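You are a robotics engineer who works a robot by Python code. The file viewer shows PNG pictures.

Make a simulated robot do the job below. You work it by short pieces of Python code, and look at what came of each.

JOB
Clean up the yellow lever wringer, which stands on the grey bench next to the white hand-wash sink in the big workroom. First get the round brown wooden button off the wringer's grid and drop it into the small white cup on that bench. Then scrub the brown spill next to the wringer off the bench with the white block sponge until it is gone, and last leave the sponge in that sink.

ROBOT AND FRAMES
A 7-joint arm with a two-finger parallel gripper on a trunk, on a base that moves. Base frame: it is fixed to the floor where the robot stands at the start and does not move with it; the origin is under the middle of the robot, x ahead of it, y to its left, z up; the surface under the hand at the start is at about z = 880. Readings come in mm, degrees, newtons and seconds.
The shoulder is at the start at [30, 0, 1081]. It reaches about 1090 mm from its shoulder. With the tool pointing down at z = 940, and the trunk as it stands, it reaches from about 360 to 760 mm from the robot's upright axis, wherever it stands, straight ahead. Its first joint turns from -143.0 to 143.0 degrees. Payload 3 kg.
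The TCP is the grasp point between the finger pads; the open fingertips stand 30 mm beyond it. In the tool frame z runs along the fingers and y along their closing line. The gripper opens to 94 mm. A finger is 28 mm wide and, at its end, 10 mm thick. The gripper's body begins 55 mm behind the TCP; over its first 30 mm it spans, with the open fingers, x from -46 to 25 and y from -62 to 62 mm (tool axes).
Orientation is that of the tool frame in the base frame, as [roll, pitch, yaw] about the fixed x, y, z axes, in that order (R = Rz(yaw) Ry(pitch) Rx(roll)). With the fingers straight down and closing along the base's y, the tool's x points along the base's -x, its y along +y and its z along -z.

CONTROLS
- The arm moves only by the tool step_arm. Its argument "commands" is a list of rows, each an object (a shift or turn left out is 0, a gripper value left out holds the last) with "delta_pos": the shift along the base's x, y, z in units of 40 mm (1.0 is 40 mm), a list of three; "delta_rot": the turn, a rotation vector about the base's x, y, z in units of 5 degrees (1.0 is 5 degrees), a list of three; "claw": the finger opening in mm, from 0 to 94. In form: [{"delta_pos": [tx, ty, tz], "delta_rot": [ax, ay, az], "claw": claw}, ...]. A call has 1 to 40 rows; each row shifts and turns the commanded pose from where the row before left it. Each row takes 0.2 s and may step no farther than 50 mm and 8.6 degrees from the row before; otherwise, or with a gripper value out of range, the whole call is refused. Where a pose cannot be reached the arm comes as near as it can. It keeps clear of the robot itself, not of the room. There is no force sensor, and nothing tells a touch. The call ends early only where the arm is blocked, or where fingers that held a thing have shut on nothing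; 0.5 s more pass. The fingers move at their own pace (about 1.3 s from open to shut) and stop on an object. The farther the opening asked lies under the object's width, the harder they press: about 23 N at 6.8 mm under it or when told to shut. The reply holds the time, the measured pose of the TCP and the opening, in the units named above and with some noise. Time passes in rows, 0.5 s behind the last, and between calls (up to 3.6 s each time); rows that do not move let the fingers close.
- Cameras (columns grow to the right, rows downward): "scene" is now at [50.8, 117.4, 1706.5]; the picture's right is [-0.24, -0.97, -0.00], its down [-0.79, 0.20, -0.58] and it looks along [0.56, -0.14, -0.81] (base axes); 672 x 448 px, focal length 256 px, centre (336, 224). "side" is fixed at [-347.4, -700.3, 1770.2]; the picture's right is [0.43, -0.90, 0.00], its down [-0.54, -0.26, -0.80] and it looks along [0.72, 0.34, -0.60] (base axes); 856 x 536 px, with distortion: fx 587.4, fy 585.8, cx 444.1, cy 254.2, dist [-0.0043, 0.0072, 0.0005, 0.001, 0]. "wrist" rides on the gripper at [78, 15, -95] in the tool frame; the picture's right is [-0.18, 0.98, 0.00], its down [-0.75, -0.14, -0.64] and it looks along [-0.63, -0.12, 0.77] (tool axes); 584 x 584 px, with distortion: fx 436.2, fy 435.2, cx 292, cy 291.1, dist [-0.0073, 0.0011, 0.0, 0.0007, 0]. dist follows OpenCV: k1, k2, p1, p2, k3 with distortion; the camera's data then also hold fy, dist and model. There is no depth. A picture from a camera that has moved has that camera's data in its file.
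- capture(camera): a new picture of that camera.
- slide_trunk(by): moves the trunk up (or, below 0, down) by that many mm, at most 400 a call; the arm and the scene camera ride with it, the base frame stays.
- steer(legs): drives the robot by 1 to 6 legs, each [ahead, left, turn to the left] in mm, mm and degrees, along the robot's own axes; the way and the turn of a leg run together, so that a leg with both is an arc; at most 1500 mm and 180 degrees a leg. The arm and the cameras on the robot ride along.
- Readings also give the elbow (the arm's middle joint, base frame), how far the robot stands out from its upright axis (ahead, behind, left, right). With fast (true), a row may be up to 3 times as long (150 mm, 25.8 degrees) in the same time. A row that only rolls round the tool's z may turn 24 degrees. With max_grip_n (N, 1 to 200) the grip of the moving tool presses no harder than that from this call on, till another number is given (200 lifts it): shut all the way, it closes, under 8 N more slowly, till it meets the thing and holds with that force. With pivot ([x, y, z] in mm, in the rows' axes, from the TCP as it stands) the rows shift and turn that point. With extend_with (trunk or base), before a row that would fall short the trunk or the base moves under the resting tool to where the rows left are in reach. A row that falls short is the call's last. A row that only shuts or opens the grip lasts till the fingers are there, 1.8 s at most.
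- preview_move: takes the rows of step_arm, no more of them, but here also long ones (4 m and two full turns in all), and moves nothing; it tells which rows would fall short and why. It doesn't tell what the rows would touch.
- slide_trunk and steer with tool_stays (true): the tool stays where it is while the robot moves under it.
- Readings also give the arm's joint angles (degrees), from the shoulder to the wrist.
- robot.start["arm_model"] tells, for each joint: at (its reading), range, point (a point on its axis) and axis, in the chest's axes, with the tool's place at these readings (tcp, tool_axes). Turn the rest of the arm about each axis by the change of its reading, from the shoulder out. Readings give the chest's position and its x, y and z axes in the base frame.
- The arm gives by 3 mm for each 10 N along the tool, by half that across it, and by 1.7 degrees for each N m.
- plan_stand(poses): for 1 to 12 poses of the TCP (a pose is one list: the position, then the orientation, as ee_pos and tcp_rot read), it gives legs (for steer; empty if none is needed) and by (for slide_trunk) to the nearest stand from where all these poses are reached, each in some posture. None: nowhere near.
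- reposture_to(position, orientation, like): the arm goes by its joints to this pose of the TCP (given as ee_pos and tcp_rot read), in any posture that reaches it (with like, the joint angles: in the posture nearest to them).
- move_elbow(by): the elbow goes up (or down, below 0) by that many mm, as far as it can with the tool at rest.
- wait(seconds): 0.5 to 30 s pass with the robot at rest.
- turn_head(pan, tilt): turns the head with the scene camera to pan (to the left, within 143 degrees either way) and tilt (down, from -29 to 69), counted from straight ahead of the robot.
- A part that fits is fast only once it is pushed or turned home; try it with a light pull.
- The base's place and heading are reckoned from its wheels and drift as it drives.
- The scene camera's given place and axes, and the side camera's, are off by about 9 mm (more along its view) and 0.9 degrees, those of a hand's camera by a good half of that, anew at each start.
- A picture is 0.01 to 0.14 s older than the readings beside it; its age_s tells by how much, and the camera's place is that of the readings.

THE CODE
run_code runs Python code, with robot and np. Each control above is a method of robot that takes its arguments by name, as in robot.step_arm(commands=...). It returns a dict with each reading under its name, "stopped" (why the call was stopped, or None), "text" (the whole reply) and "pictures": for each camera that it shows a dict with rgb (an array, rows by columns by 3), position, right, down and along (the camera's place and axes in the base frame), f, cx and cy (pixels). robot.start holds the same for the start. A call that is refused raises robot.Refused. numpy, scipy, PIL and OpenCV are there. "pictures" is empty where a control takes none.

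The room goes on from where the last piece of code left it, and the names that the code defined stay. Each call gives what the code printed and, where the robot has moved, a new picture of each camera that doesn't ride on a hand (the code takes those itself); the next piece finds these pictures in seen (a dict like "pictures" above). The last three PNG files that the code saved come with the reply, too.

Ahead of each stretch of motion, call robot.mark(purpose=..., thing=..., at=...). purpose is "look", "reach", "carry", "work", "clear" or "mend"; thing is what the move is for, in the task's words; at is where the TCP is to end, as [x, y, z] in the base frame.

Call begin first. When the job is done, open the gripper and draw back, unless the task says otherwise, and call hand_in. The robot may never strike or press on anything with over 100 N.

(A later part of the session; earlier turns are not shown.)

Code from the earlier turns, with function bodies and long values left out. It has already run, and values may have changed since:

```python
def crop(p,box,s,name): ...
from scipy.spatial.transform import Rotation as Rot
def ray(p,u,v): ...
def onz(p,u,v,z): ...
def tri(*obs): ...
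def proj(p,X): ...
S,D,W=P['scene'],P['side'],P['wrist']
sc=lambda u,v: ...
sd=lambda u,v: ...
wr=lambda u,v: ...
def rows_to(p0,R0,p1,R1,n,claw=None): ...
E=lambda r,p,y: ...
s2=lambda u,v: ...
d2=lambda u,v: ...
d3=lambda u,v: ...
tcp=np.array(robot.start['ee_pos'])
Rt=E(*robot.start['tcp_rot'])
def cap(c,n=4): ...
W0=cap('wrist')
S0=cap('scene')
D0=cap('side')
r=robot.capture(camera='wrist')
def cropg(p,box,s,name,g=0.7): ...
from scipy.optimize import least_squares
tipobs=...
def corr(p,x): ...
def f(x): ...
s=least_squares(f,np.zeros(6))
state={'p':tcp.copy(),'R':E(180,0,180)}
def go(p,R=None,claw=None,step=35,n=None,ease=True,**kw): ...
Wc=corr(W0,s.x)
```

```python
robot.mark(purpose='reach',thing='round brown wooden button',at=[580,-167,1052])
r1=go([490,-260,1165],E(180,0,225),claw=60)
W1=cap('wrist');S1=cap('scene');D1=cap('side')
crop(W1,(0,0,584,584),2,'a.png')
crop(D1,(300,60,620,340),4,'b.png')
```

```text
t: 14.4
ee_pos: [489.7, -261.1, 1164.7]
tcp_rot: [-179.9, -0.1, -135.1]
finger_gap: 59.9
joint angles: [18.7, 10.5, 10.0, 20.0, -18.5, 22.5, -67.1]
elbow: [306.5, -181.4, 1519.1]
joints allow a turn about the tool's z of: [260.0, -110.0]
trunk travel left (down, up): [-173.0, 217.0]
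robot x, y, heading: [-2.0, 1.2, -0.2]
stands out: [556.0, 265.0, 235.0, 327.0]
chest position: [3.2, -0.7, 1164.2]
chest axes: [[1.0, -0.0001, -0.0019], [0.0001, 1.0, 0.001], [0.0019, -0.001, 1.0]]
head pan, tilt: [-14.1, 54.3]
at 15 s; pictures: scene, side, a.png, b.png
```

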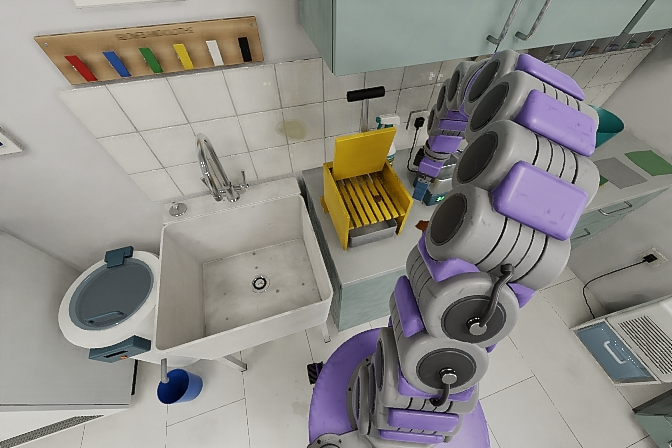

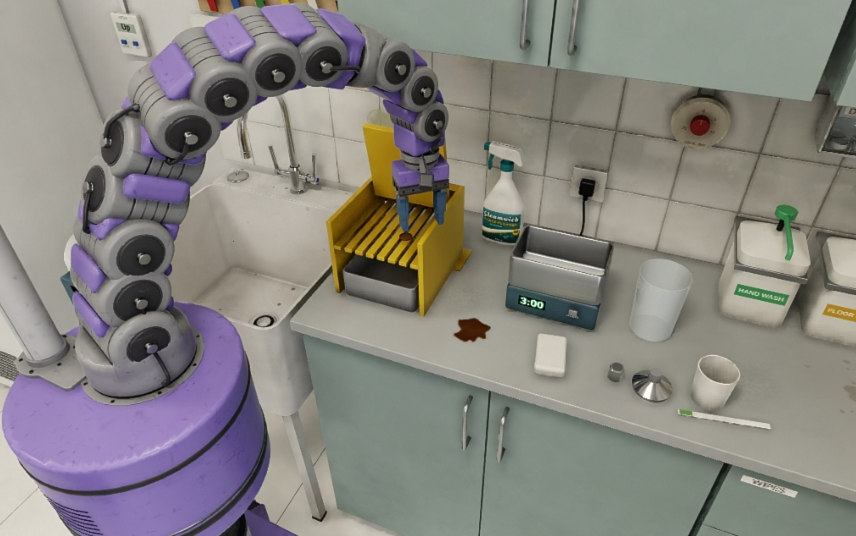

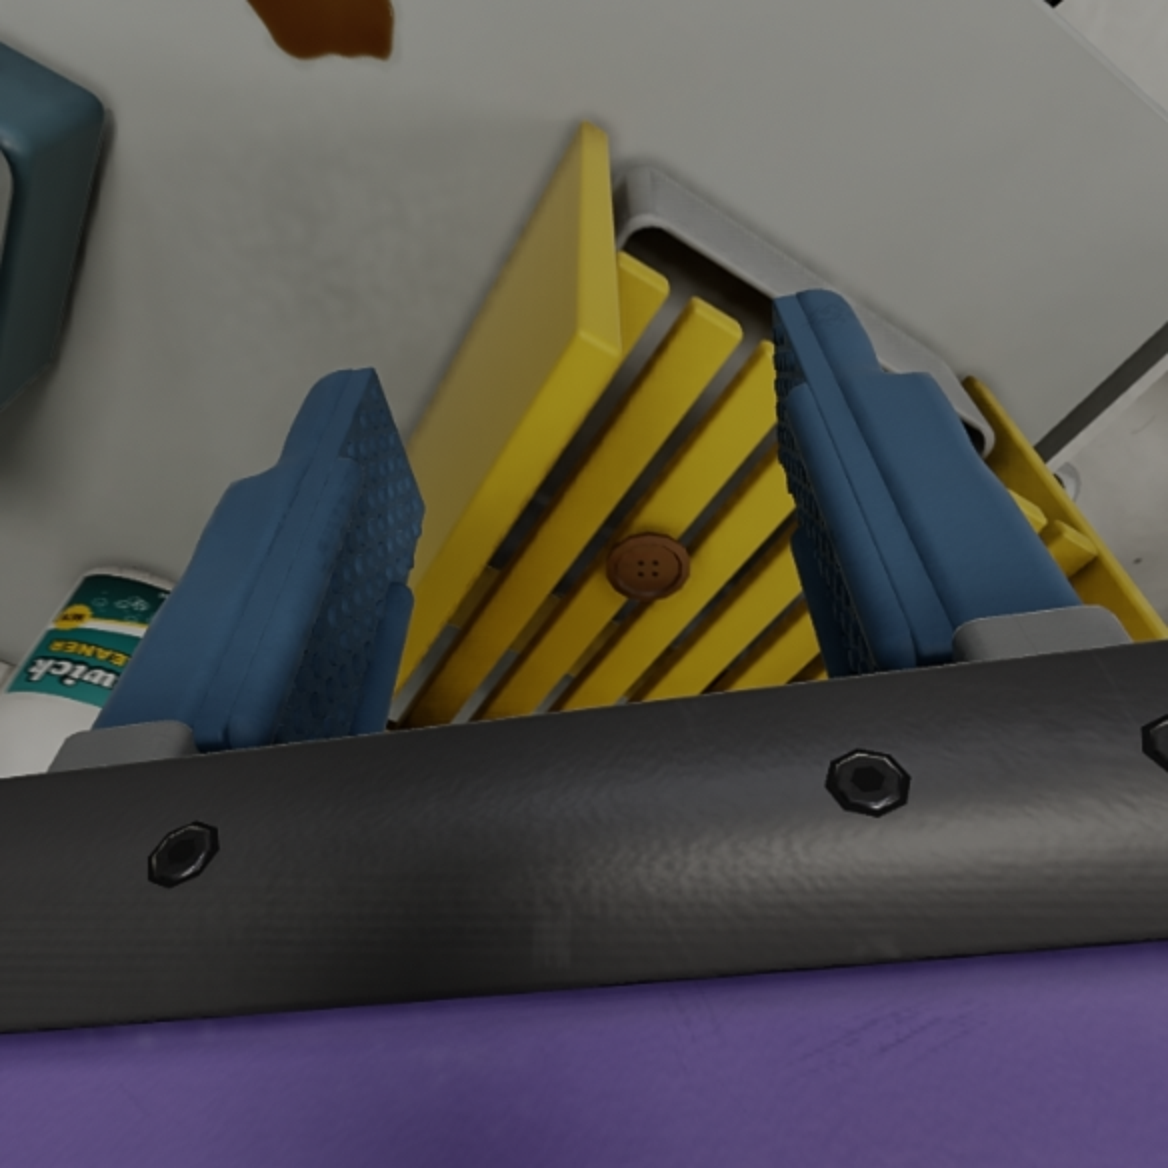

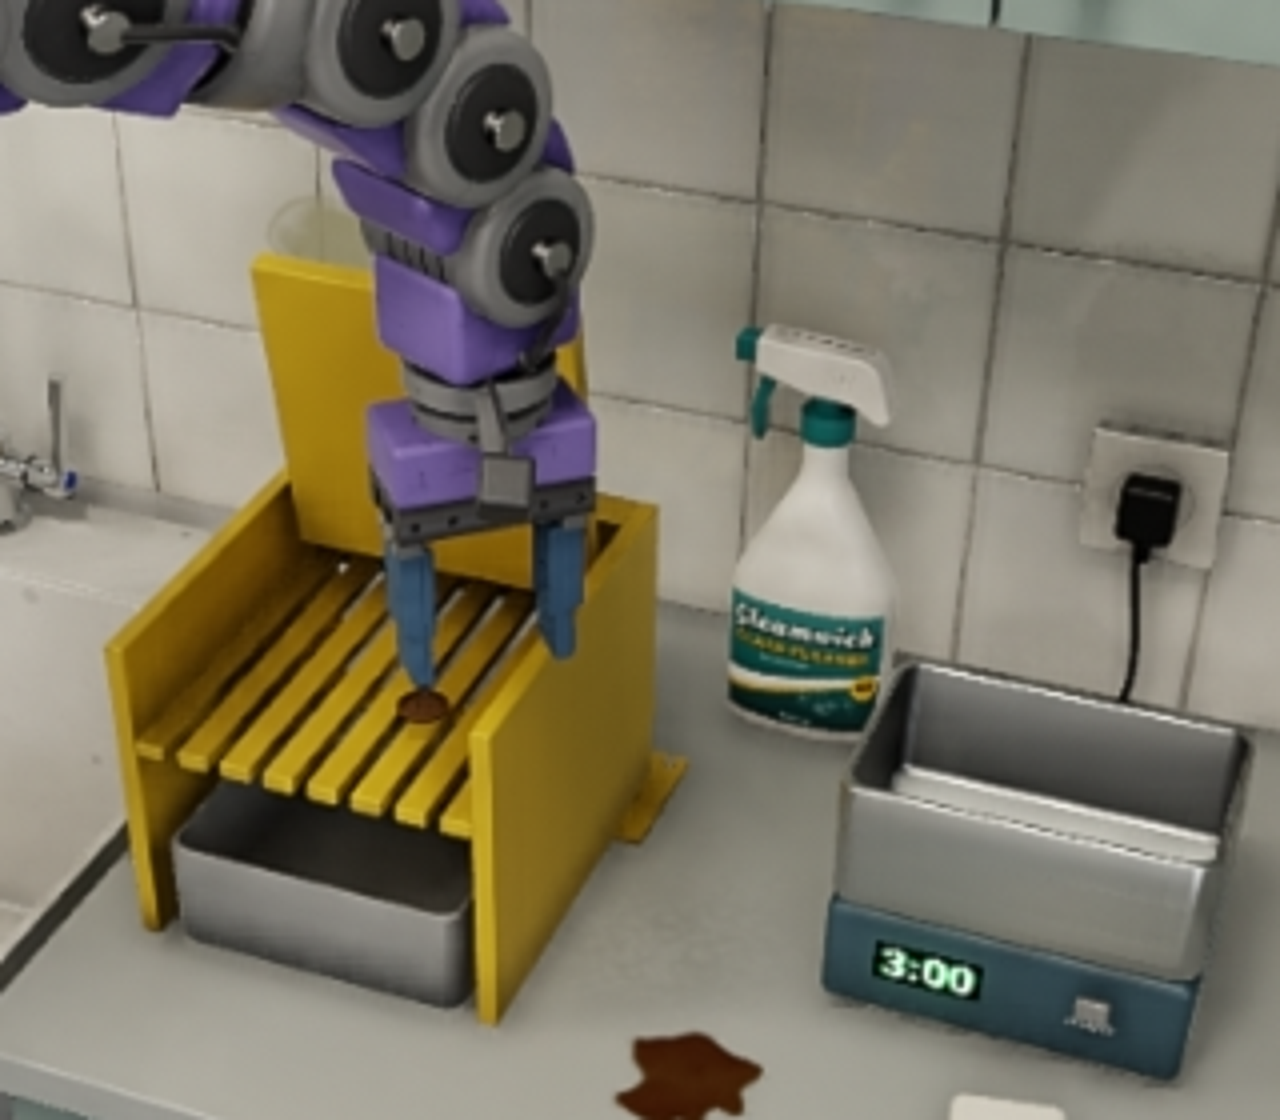

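```python
def wpx(p,u,v):return ('w',p,u/2-.5,v/2-.5)
def dpx(u,v):return ('d',D0,300+u/4-.5,110+v/4-.5)
def spx(u,v):return ('s',S0,290+u/5-.5,80+v/5-.5)
F={
'frb':[('w',W0,420+145/6-.5,100+98/6-.5),wpx(W1,583,121),dpx(496,825),spx(547,774)],
'slat2':[('w',W0,420+885/6-.5,100+392/6-.5),wpx(W1,720,315),dpx(412,612),spx(527,681)],
'sptip':[wpx(W0,735,305),wpx(W1,391,59),dpx(634,840),spx(625,732)],
'sp2':[wpx(W0,592,347),dpx(762,871),spx(712,706)],
'sp3':[wpx(W0,576,275),dpx(743,914),spx(731,740)],
'button':[wpx(W1,648.5,569),dpx(423,505),spx(438,593)],
'frt':[wpx(W1,600,342),dpx(482,535),spx(612,603)],
'flb':[wpx(W1,970,377),dpx(155,730),spx(276,850)],
'flt':[dpx(116,445),spx(288,688)],
'ptl':[dpx(254,68),spx(228,300)],
'pbl':[dpx(303,342),spx(220,502)],
'door':[('s',)+s2(716,187),('d',)+d2(622,165)],
'handle':[('s',)+s2(722,148),('d',)+d2(560,120)],
'red':[('s',)+s2(690,232),('d',)+d2(998,315)],
'plug':[('s',)+s2(452,428),('d',)+d2(718,465)],
'drain':[('s',S0,130+518/4-.5,110+694/4-.5),('d',D0,263.5,321)],
'clock':[wpx(W0,489,520),dpx(927,771),spx(763,590)],
}
T1=np.array([490,-260.5,1165]);R1=E(180,0,225)
K=[('w',W0,tcp+Rt.apply(a),b,1.) for a,b in tipobs]
K+=[('w',W1,T1+R1.apply(a),(u/2-.5,v/2-.5),1.5) for a,(u,v) in [((14,-30,30),(373,367)),((-14,-30,30),(425,508)),((14,30,30),(773,298))]]
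K+=[('d',D0,tcp+Rt.apply([14,47,30]),d3(250,936)[1:],1.),('d',D0,tcp+Rt.apply([14,-47,30]),d3(762,1082)[1:],1.),('d',D0,tcp+Rt.apply([-14,47,30]),d3(320,855)[1:],1.)]
def BA(verbose=True):
    names=list(F);X0=[tri(*[o[1:] for o in F[n]])[0] for n in names]
    idx={'w':0,'d':6,'s':12}
    def f(x):
        res=[x[0:3]/5,x[3:6]/.5,x[6:9]/9,x[9:12]/.9,x[12:15]/9,x[15:18]/.9]
        for i,n in enumerate(names):
            for c,p,u,v in F[n]:res.append((proj(corr(p,x[idx[c]:idx[c]+6]),x[18+3*i:21+3*i])-[u,v])/(1. if c=='w' else .7))
        for c,p,X,uv,sg in K:res.append((proj(corr(p,x[idx[c]:idx[c]+6]),X)-uv)/sg)
        return np.concatenate(res)
    s=least_squares(f,np.r_[np.zeros(18),np.ravel(X0)],loss='soft_l1')
    C={c:s.x[i:i+6] for c,i in idx.items()};X={n:s.x[18+3*i:21+3*i] for i,n in enumerate(names)}
    if verbose:
        print(C);k=18
        for n in names:
            m=2*len(F[n]);print(n,X[n],s.fun[k:k+m]);k+=m
        print(s.fun[k:])
    return C,X
C,X=BA()
cropg(W1,(290,250,360,320),12,'a.png')
```

```text
{'w': array([ 1.5,  4. ,  7.8, -0.5, -0.1, -0.6]), 'd': array([-2.1, -3.3, -0. , -0. ,  0.3, -0.5]), 's': array([ 4.3,  9.7, 17.3, -0.3,  0.6, -0.6])}
frb [ 503.9 -255.6  877.7] [0.1 0.  0.  0.  0.2 0.1 0.1 0. ]
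slat2 [ 497.2 -210.7 1017.2] [-0.4 -0.5  0.2  0.8 -0.1  0.1  1.7 -0.2]
sptip [ 528.3 -328.   875.1] [ 0.7  0.5 -0.3 -0.5 -0.2  0.3 -0.9 -0. ]
sp2 [ 534.4 -402.3  879.5] [-0.2 -0.7  0.4 -0.6 -1.3 -0.4]
sp3 [ 497.6 -403.9  879.3] [-0.4  0.4 -0.9  0.1 -0.   0.5]
button [ 580.5 -172.9 1021.5] [ 0.1 -0.1  0.1 -0.1 -0.1 -0.1]
frt [ 500.  -251.3 1078.9] [-0.1 -0.  -0.2 -0.3 -0.   0.6]
flb [490.2 -40.2 874.7] [ 0.3  0.5  0.4  0.9  0.3 -0.1]
flt [ 489.1  -38.3 1075.8] [-0.3  0.4  0.1 -0.9]
ptl [ 649.3  -39.  1227.8] [ 0.3 -0.8 -0.1  1.8]
pbl [ 675.4  -41.5 1040.8] [ 0.3 -0.6 -0.1  1.6]
door [ 639.4 -433.6 1424.7] [-0.  -1.  -0.1  0.7]
handle [ 608.  -396.3 1459.9] [ 0.   0.1  0.  -0.1]
red [ 925.2 -694.7 1251. ] [-0.   0.5  0.1 -0.3]
plug [ 937.9 -485.2 1042.9] [ 0.  -0.5 -0.1  0.3]
drain [593.7 336.7 538. ] [ 0.1 -0.5 -0.2  0.2]
clock [ 601.2 -468.8  923.7] [ 0.3 -0.2  0.3 -0.1  0.3 -0. ]
[-1.5 -1.7  0.5  1.7 -0.7 -1.3 -1.1  0.2  2.1 -0.2  2.5  2.1  2.3  0.5
  0.2  0.  -0.8 -0.1  0.2 -0.2]
at 15 s; pictures: a.png
```

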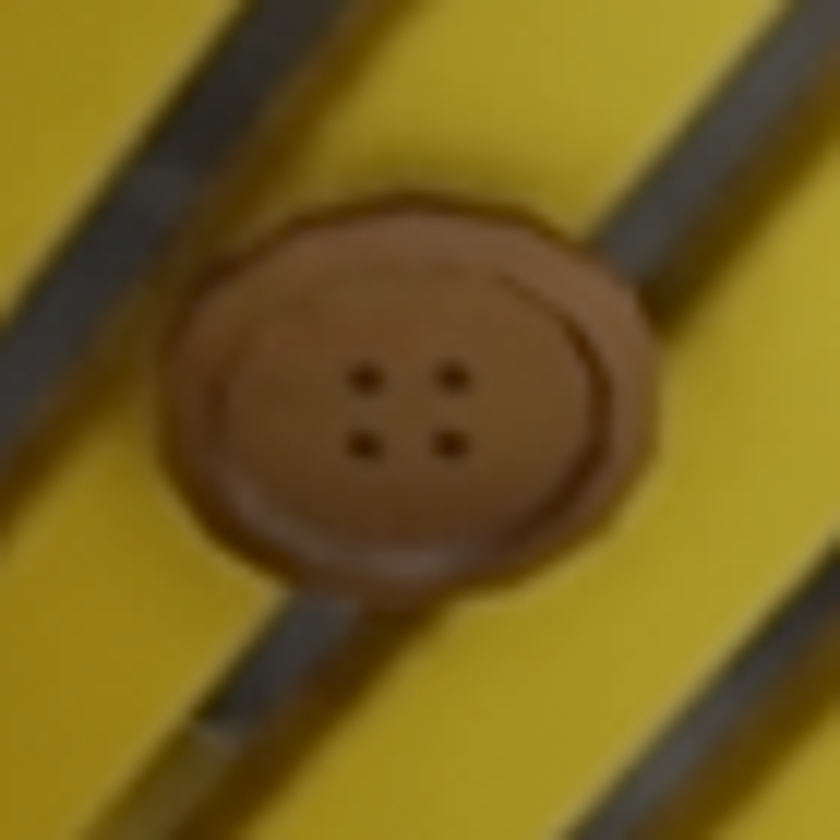

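```python
robot.mark(purpose='reach',thing='round brown wooden button',at=[580.5,-173,1048])
def path(pts,claws=None,**kw):
    # pts: list of (pos,R,claw); one row each
    rows=[];p,R=state['p'],state['R']
    for q,Q,c in pts:
        q=np.array(q,float);Q=R if Q is None else Q
        rows+=rows_to(p,R,q,Q,1,c);p,R=q,Q
    if kw.pop('preview',False):
        print(robot.preview_move(commands=rows)['text']);return
    r=robot.step_arm(commands=rows,**kw)
    state['p']=p;state['R']=R;state['r']=r;print(r['text']);return r
r2=path([([512,-238,1160],E(180,0,233),50),([533,-218,1153],E(180,0,241),50),([551,-201,1144],E(180,0,249),50),([565,-188,1133],E(180,0,257),50),([575,-179,1120],E(180,0,265),50),([579.5,-174,1105],E(180,0,271),50),([580.5,-173,1090],E(180,0,273),50)])
W2=cap('wrist');S2=cap('scene');D2=cap('side')
cropg(W2,(0,0,584,584),2,'a.png')
crop(D2,(300,60,620,340),4,'b.png')
```

```text
t: 18.0
ee_pos: [581.3, -173.1, 1091.8]
tcp_rot: [-179.9, 0.2, -87.2]
finger_gap: 50.3
joint angles: [4.3, 14.7, 11.7, 17.7, -18.4, 21.2, -105.6]
elbow: [396.1, -131.4, 1460.8]
joints allow a turn about the tool's z of: [280.0, -60.0]
trunk travel left (down, up): [-173.0, 217.0]
robot x, y, heading: [-2.1, 1.2, -0.2]
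stands out: [641.0, 265.0, 235.0, 279.0]
chest position: [3.2, 0.1, 1165.8]
chest axes: [[1.0, 0.0, -0.0025], [0.0, 1.0, 0.0006], [0.0025, -0.0006, 1.0]]
head pan, tilt: [-14.1, 54.3]
at 19 s; pictures: scene, side, a.png, b.png
```

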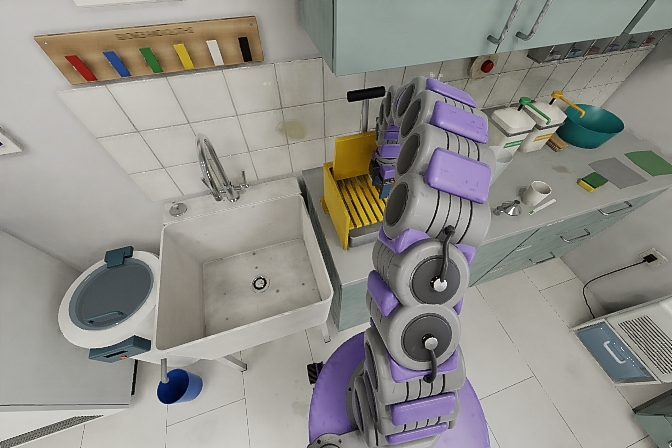

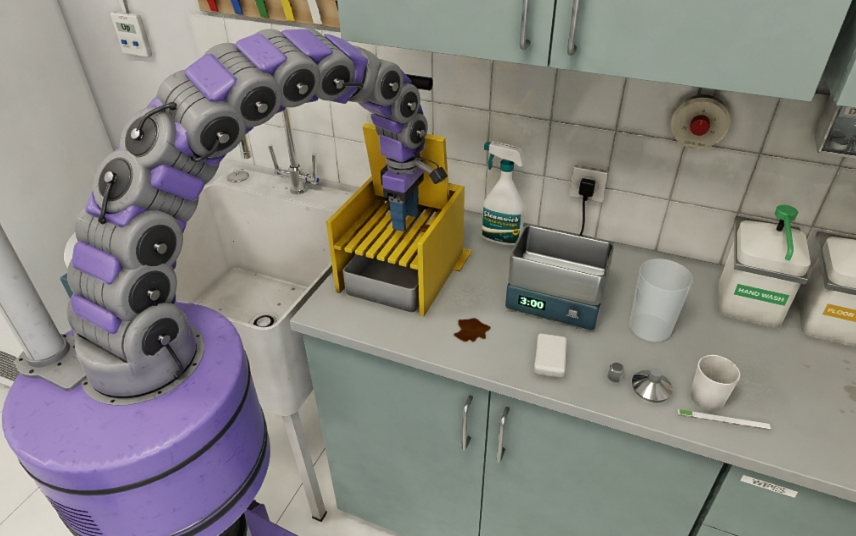

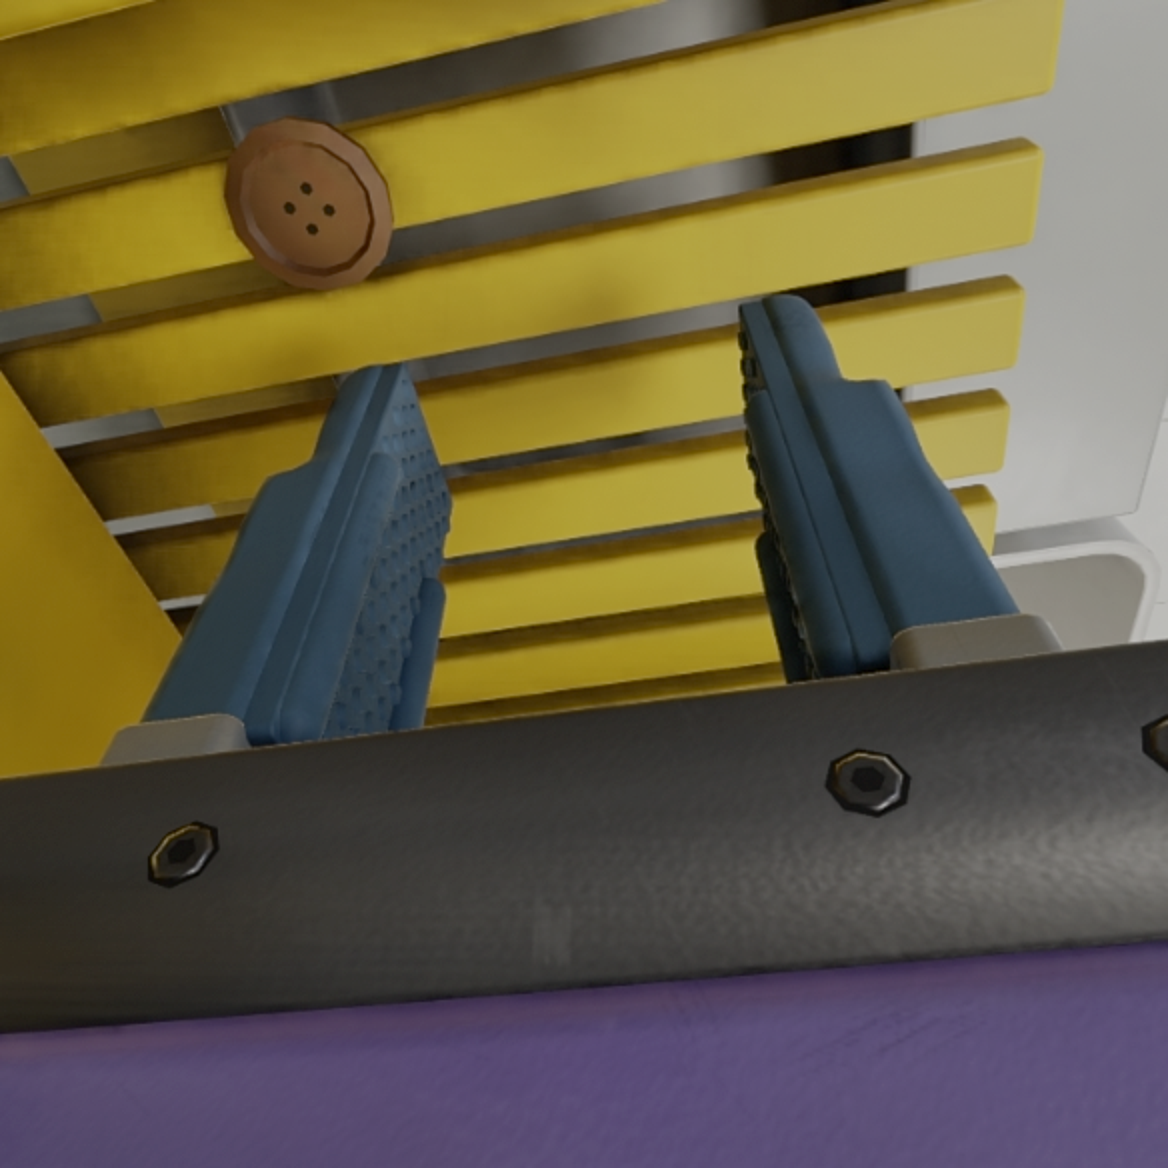

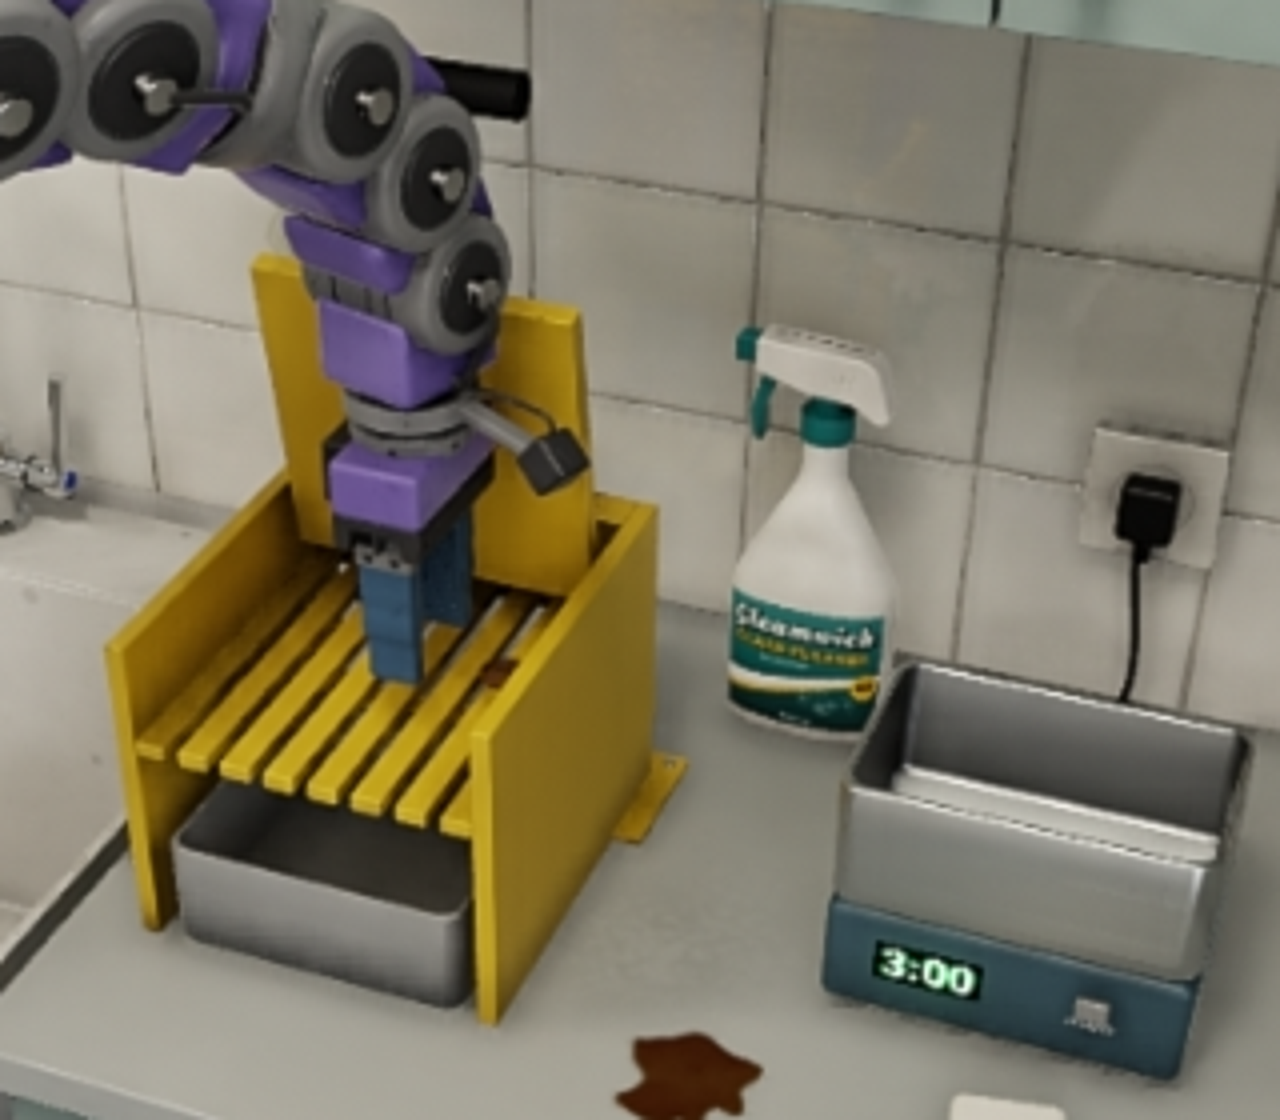

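```python
W2b=cap('wrist');D2b=cap('side')
print('diff',np.abs(W2b['rgb'].astype(int)-W2['rgb'])[50:160,100:210].mean())
def dpx2(u,v):return ('d',D0,300+u/4-.5,60+v/4-.5)
F['button2']=[wpx(W2,309,209)]+[dpx2(505,674)]
F['ptr']=[dpx2(574,318),spx(530,243)]
F['pbr']=[dpx2(585,596),spx(462,455)]
Wq=corr(W2,C['w'])
print('button',onz(Wq,154,104,1021.5))
for uv in [(1053,91),(1030,242),(1016,363),(1002,468),(1042,150),(1024,290)]:print(onz(Wq,uv[0]/2-.5,uv[1]/2-.5,1017.5))
for uv in [(400,228),(900,122),(60,422),(700,303),(0,40),(100,15),(0,370),(180,640)]:print(uv,onz(Wq,uv[0]/2-.5,uv[1]/2-.5,1017.5),onz(Wq,uv[0]/2-.5,uv[1]/2-.5,1041))
cropg(W2b,(0,0,584,584),2,'a.png')
cropg(W1,(280,100,420,210),8,'b.png')
cropg(D2b,(325,190,465,290),9,'c.png')
```

```text
diff 4.68931129476584
button [ 626.2 -200.3 1021.5]
[ 497.9 -202.1 1017.5]
[ 496.8 -176.8 1017.5]
[ 494.7 -152.  1017.5]
[ 493.  -126.3 1017.5]
[ 497.9 -192.9 1017.5]
[ 496.1 -167.5 1017.5]
(400, 228) [ 612.  -193.9 1017.5] [ 606. -201. 1041.]
(900, 122) [ 522.7 -200.4 1017.5] [ 529.5 -206.6 1041. ]
(60, 422) [ 695.8 -163.3 1017.5] [ 677.8 -174.8 1041. ]
(700, 303) [ 557.8 -172.6 1017.5] [ 559.6 -182.8 1041. ]
(0, 40) [ 668.9 -231.5 1017.5] [ 654.7 -233.2 1041. ]
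(100, 15) [ 651.  -232.6 1017.5] [ 639.4 -234.2 1041. ]
(0, 370) [ 701.9 -176.4 1017.5] [ 683.  -186.1 1041. ]
(180, 640) [ 698.2  -97.2 1017.5] [ 679.8 -118.2 1041. ]
at 23 s; pictures: a.png, b.png, c.png
```

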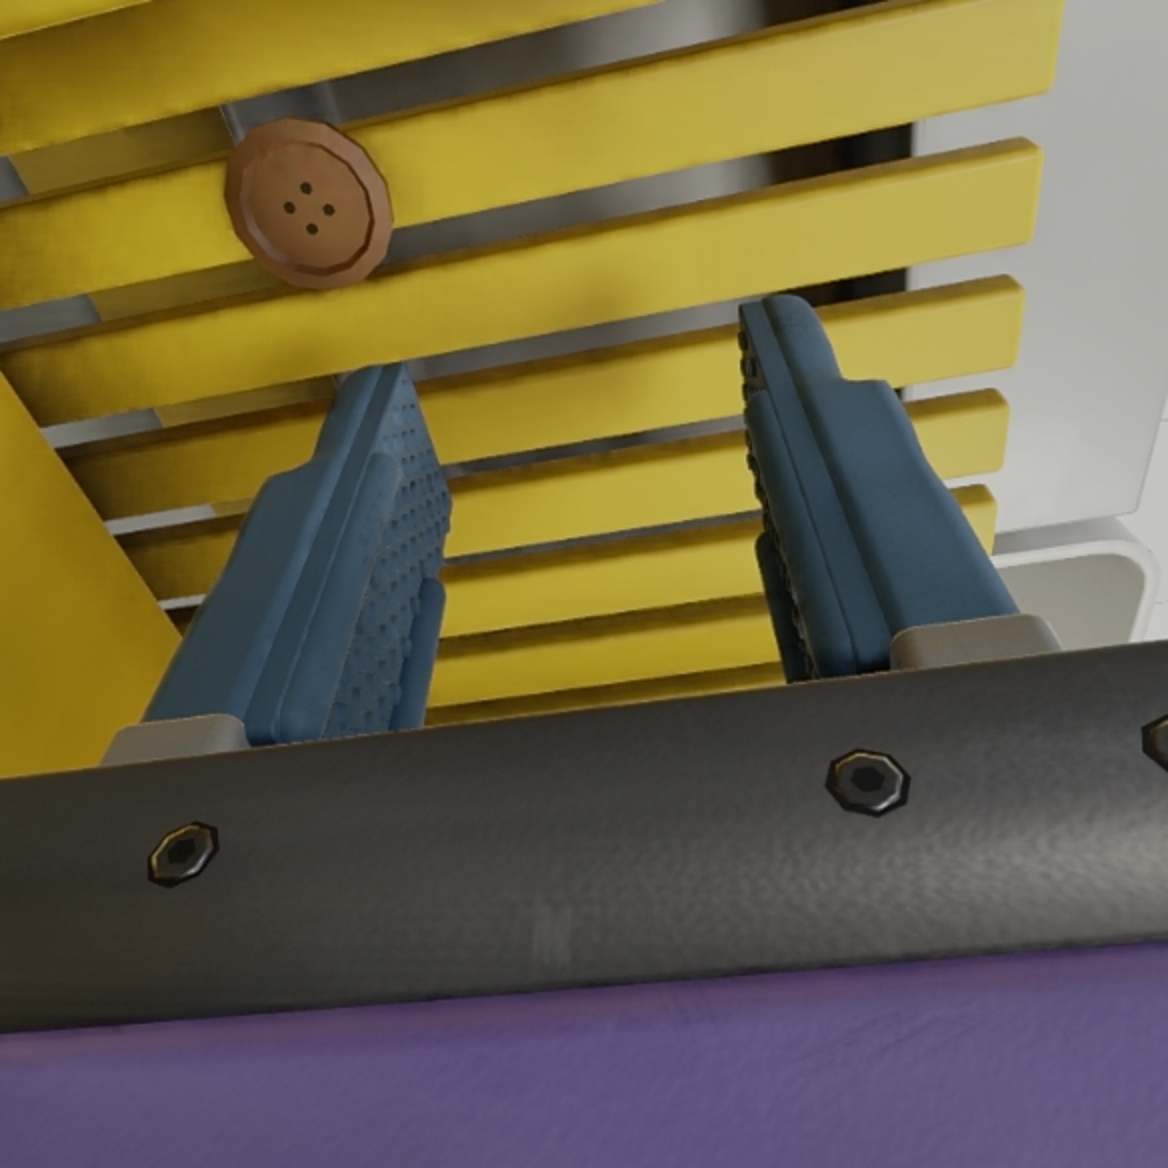

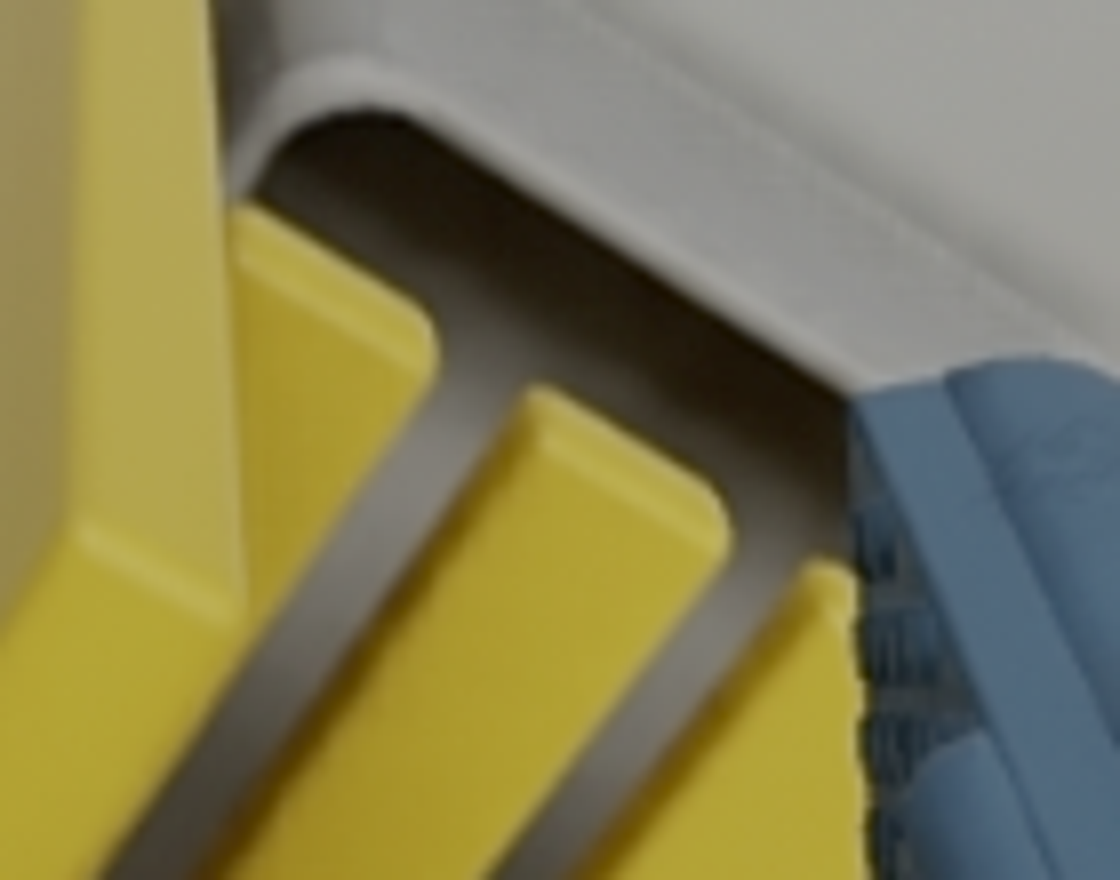

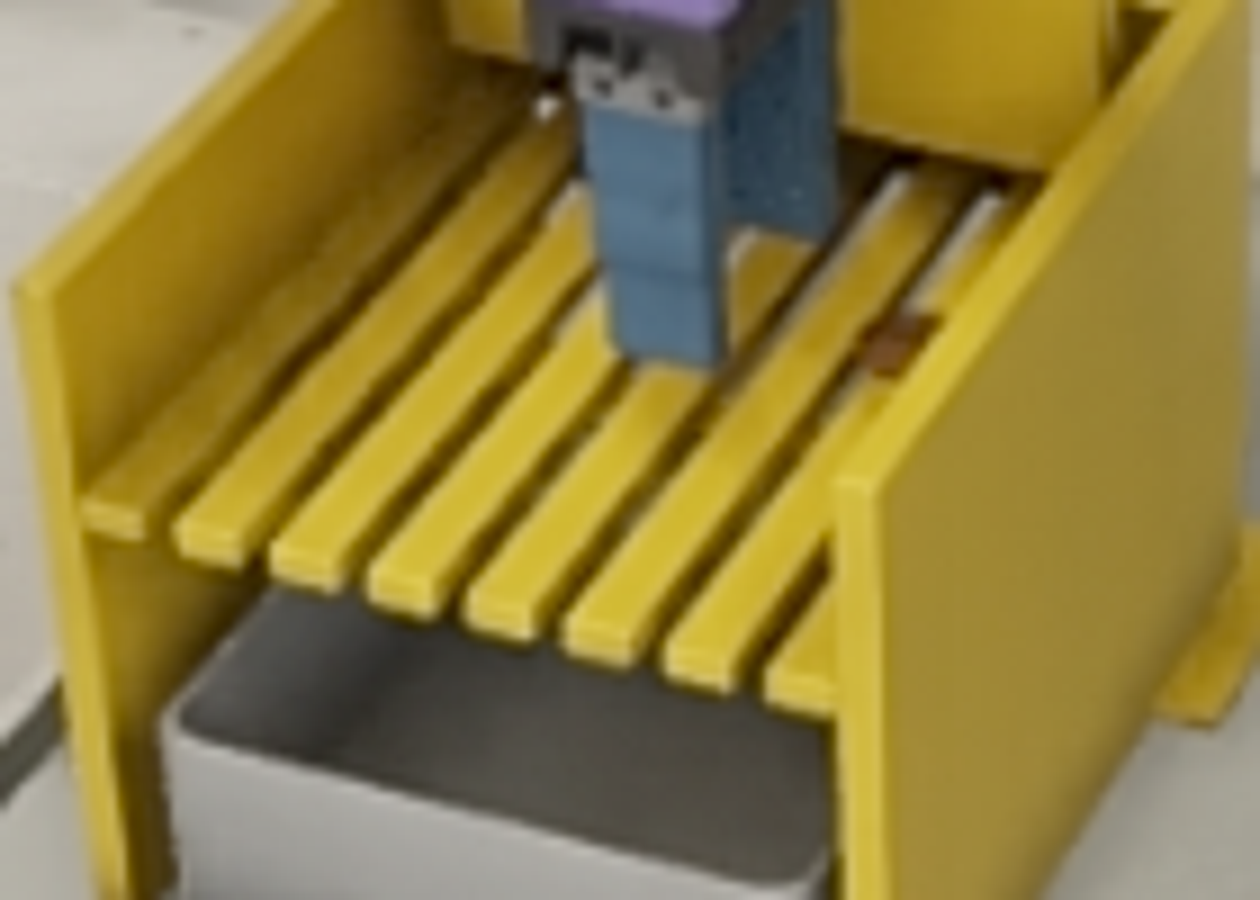

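```python
d9=lambda u,v:('d',D0,325+u/9-.5,190+v/9-.5)
F['s2c']=[wpx(W2,1054,90),('w',W1,280+729/8-.5,100+556/8-.5),('w',W0,420+974/6-.5,100+385/6-.5),d9(731,672)]
F['s3r']=[wpx(W2,1042,149),('w',W1,280+818/8-.5,100+604/8-.5),d9(632,645)]
F['s3l']=[wpx(W2,1032,242),d9(562,628)]
F['s4l']=[wpx(W2,1017,363),d9(466,602)]
F['s5l']=[wpx(W2,1003,468),d9(368,577)]
F['button2']=[wpx(W2,309,209),d9(915,345)]
T2=np.array([581,-173,1091]);R2=E(180,0,273)
K+=[('w',W2,T2+R2.apply(a),(u/2-.5,v/2-.5),2) for a,(u,v) in [((14,-25,30),(404,361)),((-14,-25,30),(452,503)),((14,25,30),(739,304))]]
C,X=BA()
for Wx,T,R in[(W0,tcp,Rt),(W1,r1['ee_pos'],E(*r1['tcp_rot'])),(W2,r2['ee_pos'],E(*r2['tcp_rot'])),(W2b,r2['ee_pos'],E(*r2['tcp_rot']))]:print('cam in tool',R.inv().apply(Wx['position']-T))
Wq=corr(W2,C['w'])
print('wall top inner',onz(Wq,0,20,1079),onz(Wq,50,7,1079))
print('wall',[onz(corr(W1,C['w']),u/2-.5,v/2-.5,1079) for u,v in[(621,352),(400,690)]])
b=[onz(Wq,u/2-.5,v/2-.5,1020.5) for u,v in[(224,195),(394,216),(287,118),(329,289)]];print(b,np.linalg.norm(b[0]-b[1]),np.linalg.norm(b[2]-b[3]))
def ontoolx(p,T,R,u,v,x=14):
    o,d=ray(p,u,v);o=R.inv().apply(o-T);d=R.inv().apply(d);return o+d*(x-o[0])/d[0]
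for u,v in[(810,305),(842,378),(888,381),(925,462),(1018,612),(343,378),(272,476),(145,718)]:print((u,v),ontoolx(Wq,T2,R2,u/2-.5,v/2-.5))
cropg(D2b,(350,70,470,240),7,'a.png')
cropg(S2,(340,80,430,210),9,'b.png')
cropg(S2,(480,150,580,230),10,'c.png')
```

```text
{'w': array([ 1.4,  4.3,  7.8, -0.5, -0.1, -0.5]), 'd': array([-2.4, -2.2,  2.8,  0.1,  0.3, -0.5]), 's': array([ 4.6,  9.4, 19.1, -0.2,  0.6, -0.5])}
frb [ 503.7 -255.9  879.2] [ 0.3  0.1 -0.  -0.1  0.2  0.2  0.1  0. ]
slat2 [ 497.2 -211.1 1017.9] [-0.2 -0.4  0.1  0.6 -0.1  0.2  1.6 -0.2]
sptip [ 527.9 -328.   876.6] [ 0.9  0.6 -0.4 -0.6 -0.2  0.4 -1.   0. ]
sp2 [ 533.5 -402.3  881.6] [-0.2 -0.7  0.5 -0.5 -1.1 -0.4]
sp3 [ 497.  -403.8  881.1] [-0.4  0.5 -0.9  0.1  0.   0.5]
button [ 580.1 -173.6 1022.8] [ 0.1 -0.   0.2 -0.  -0.1 -0.1]
frt [ 499.9 -251.5 1079.8] [-0.1 -0.  -0.2 -0.4 -0.1  0.6]
flb [490.3 -41.2 876.4] [ 0.3  0.5  0.5  1.   0.3 -0.1]
flt [ 489.1  -39.3 1076.8] [-0.3  0.4  0.1 -0.9]
ptl [ 648.6  -40.2 1228.6] [ 0.3 -0.8 -0.1  1.7]
pbl [ 674.5  -42.7 1042.4] [ 0.3 -0.6 -0.1  1.6]
door [ 638.2 -433.8 1424.6] [-0.  -1.  -0.1  0.7]
handle [ 607.  -396.6 1459.6] [ 0.   0.1  0.  -0.1]
red [ 922.2 -694.1 1251.9] [-0.   0.5  0.1 -0.3]
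plug [ 935.3 -485.2 1044.8] [ 0.  -0.5 -0.1  0.3]
drain [593.4 334.1 542.1] [ 0.1 -0.4 -0.2  0.1]
clock [ 599.9 -468.6  925.5] [ 0.3 -0.1  0.3 -0.   0.4 -0. ]
button2 [ 625.3 -201.1 1024.6] [-0.1 -0.1 -0.6 -0.1]
ptr [ 657.7 -226.6 1234.2] [ 0.1 -0.2 -0.   0.2]
pbr [ 681.3 -223.8 1049.5] [-0.2  0.4  0.1 -0.8]
s2c [ 498.2 -202.1 1018.5] [ 0.   0.4 -0.2 -1.  -0.8  0.3 -9.8 -4.5]
s3r [ 497.8 -192.7 1017. ] [-0.2 -0.3  0.9 -0.1  0.2 -1. ]
s3l [ 495.5 -175.6 1015.5] [0.  0.1 0.5 0.3]
s4l [ 493.8 -150.7 1015.8] [0.  0.2 0.5 0.4]
s5l [ 492.1 -124.6 1015.8] [0.  0.1 0.4 0.4]
[-1.  -2.1  1.   1.3 -0.3 -2.2 -0.7 -0.6  2.4 -0.5  2.8  1.7  2.6 -0.1
  0.2  0.2 -0.7  0.1  0.1 -0.  -0.9  3.4 -0.1  4.4 -1.9  3.7]
cam in tool [ 76.3  13.5 -96.4]
cam in tool [ 75.5  12.4 -95.2]
cam in tool [ 77.8  14.6 -93.5]
cam in tool [ 77.8  14.7 -93.6]
wall top inner [ 632.  -235.9 1079. ] [ 620.7 -236.6 1079. ]
wall [array([ 499.5, -246.2, 1079. ]), array([ 625. , -236.2, 1079. ])]
[array([ 640.9, -204.2, 1020.5]), array([ 611.9, -196.8, 1020.5]), array([ 625.5, -214.7, 1020.5]), array([ 627.8, -185.3, 1020.5])] 29.911059180044802 29.47431386891277
(810, 305) [14.  36.2 30.2]
(842, 378) [14. 36.  8.]
(888, 381) [14.  41.   5.6]
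(925, 462) [ 14.   40.3 -12.3]
(1018, 612) [ 14.   41.4 -36. ]
(343, 378) [ 14.  -34.7  32.2]
(272, 476) [ 14.  -38.6   5.9]
(145, 718) [ 14.  -39.3 -35.9]
at 23 s; pictures: a.png, b.png, c.png
```

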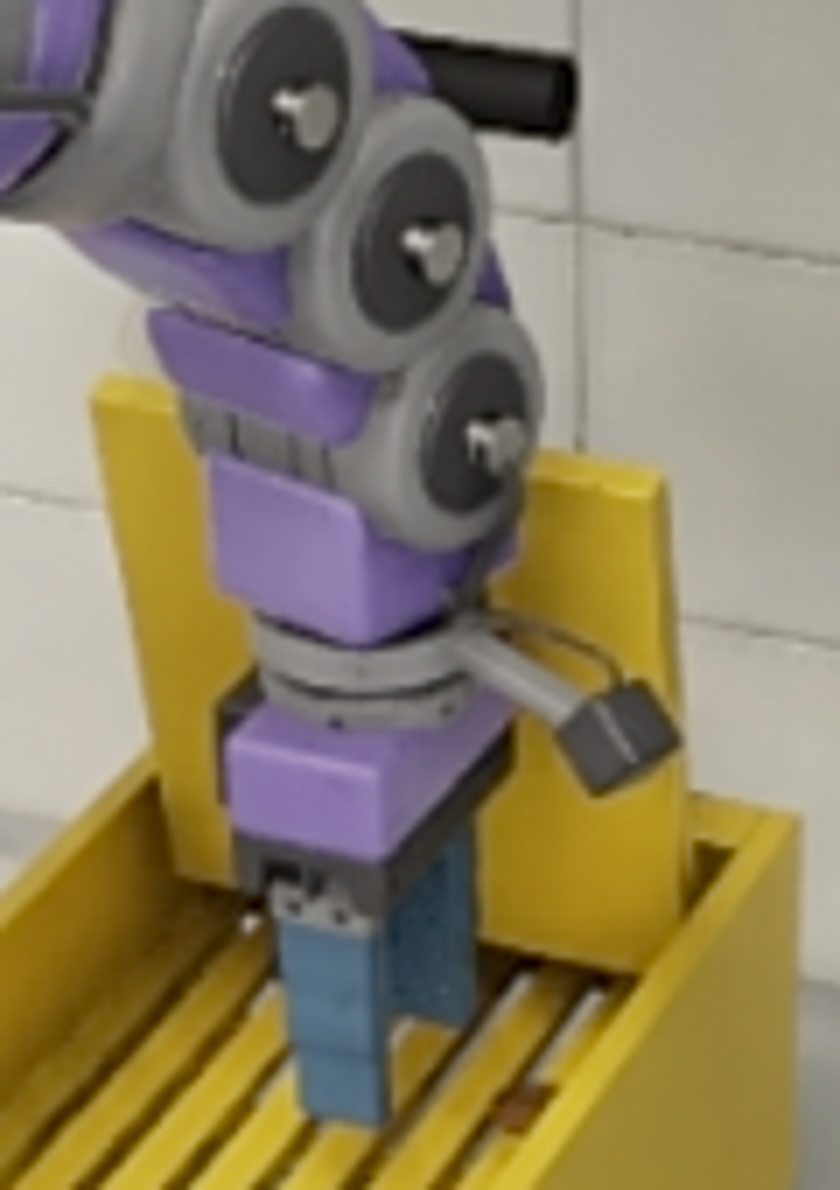

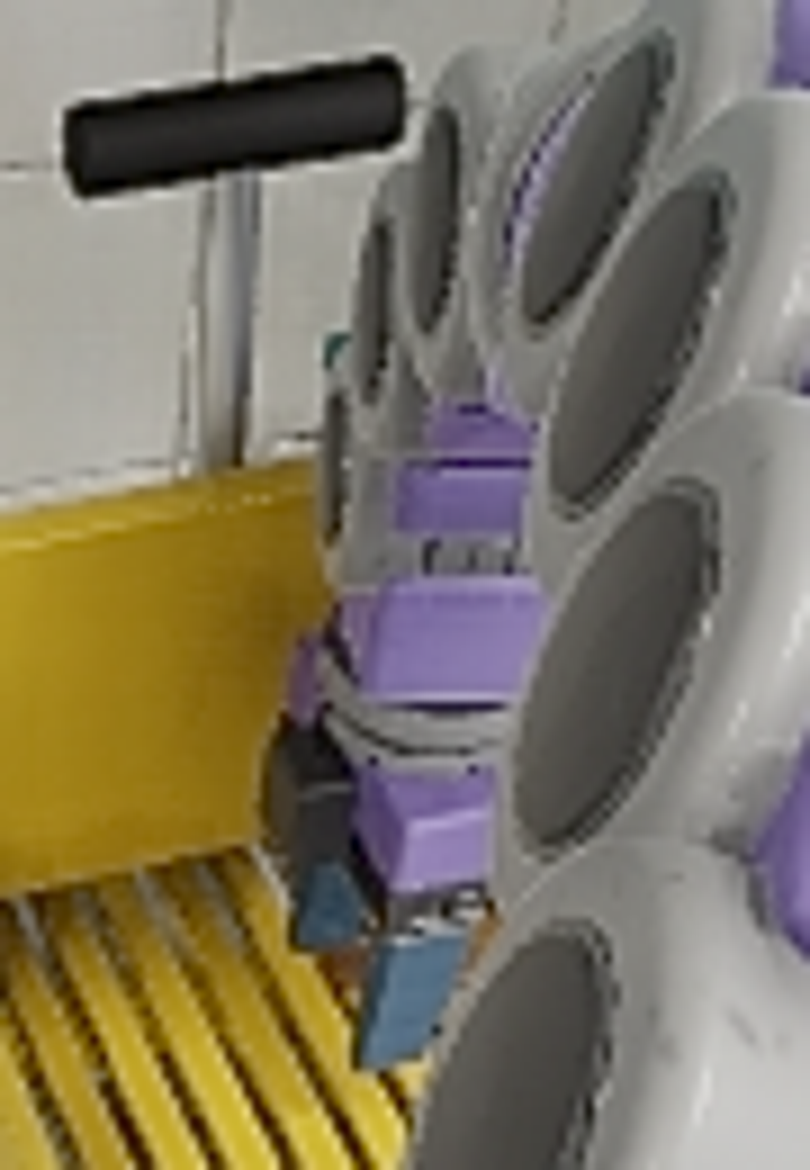

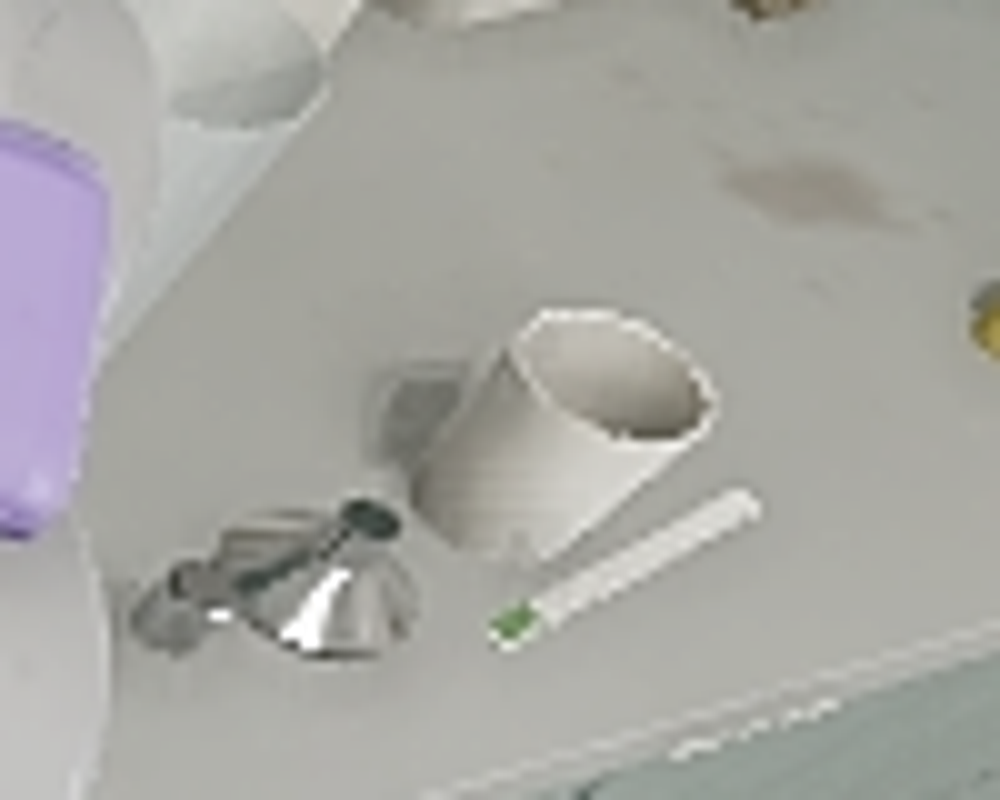

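```python
F['s2c']=F['s2c'][:3]
ang=4.2
U=np.array([np.cos(np.radians(ang)),np.sin(np.radians(ang)),0]);V=np.array([-U[1],U[0],0]);Z=np.array([0,0,1.])
def Rg(yaw,t):return Rot.from_rotvec(-np.radians(t)*V)*E(180,0,yaw)
RG=Rg(180+ang,13);print(RG.as_matrix().T*100)
B=np.array([626,-200.5,1017.5])
G=B-6*U-RG.apply([14,0,30]);PG=G-RG.apply([0,0,20])+2.5*V;print(G,PG)
p0=state['p'].copy();pts=[]
n=14
for i in range(1,n+1):
    s=i/n;a=min(1,i/12)
    w=np.clip((s-.15)/.85,0,1);w=w*w*(3-2*w)
    pts.append((p0+(PG-p0)*w,Rg(273+(180+ang-273)*a,13*min(1,i/10)),38))
path(pts,preview=True)
# clearance check
def clear(p,R,c):
    body=[(x,y,z) for x in(-25,25) for y in(-55,55) for z in(-55,-115)]+[(-46,y,z) for y in(-28,28) for z in(-55,-115)]+[(x,y,-180) for x in(-40,40) for y in(-40,40)]
    b=p+R.apply(body);pl=min(53.7-(min(q[2],1234)-1049.5)*.1285-(q-B)@U for q in b)
    f=p+R.apply([(x,y,z) for x in(-14,14) for y in(-c/2-15,c/2+15) for z in(8,-30)]);wl=min((q-B)@V+35.7 for q in f)
    return round(pl,1),round(wl,1)
print([clear(*p) for p in pts],clear(G,RG,38))
```

```text
[[-97.2  -7.1 -22.5]
 [ -7.3  99.7   0. ]
 [ 22.4   1.6 -97.4]]
[ 626.9 -200.4 1049.9] [ 622.2 -198.3 1069.4]
every row is in reach
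[(np.float64(21.4), np.float64(47.5)), (np.float64(22.3), np.float64(43.6)), (np.float64(23.5), np.float64(39.6)), (np.float64(24.5), np.float64(35.1)), (np.float64(25.5), np.float64(30.2)), (np.float64(26.2), np.float64(25.3)), (np.float64(25.9), np.float64(20.5)), (np.float64(22.3), np.float64(16.0)), (np.float64(19.7), np.float64(12.2)), (np.float64(18.2), np.float64(9.2)), (np.float64(16.7), np.float64(7.2)), (np.float64(16.9), np.float64(6.3)), (np.float64(14.8), np.float64(4.8)), (np.float64(14.1), np.float64(4.2))] (np.float64(12.1), np.float64(1.7))
at 27 s; pictures: scene, side
```

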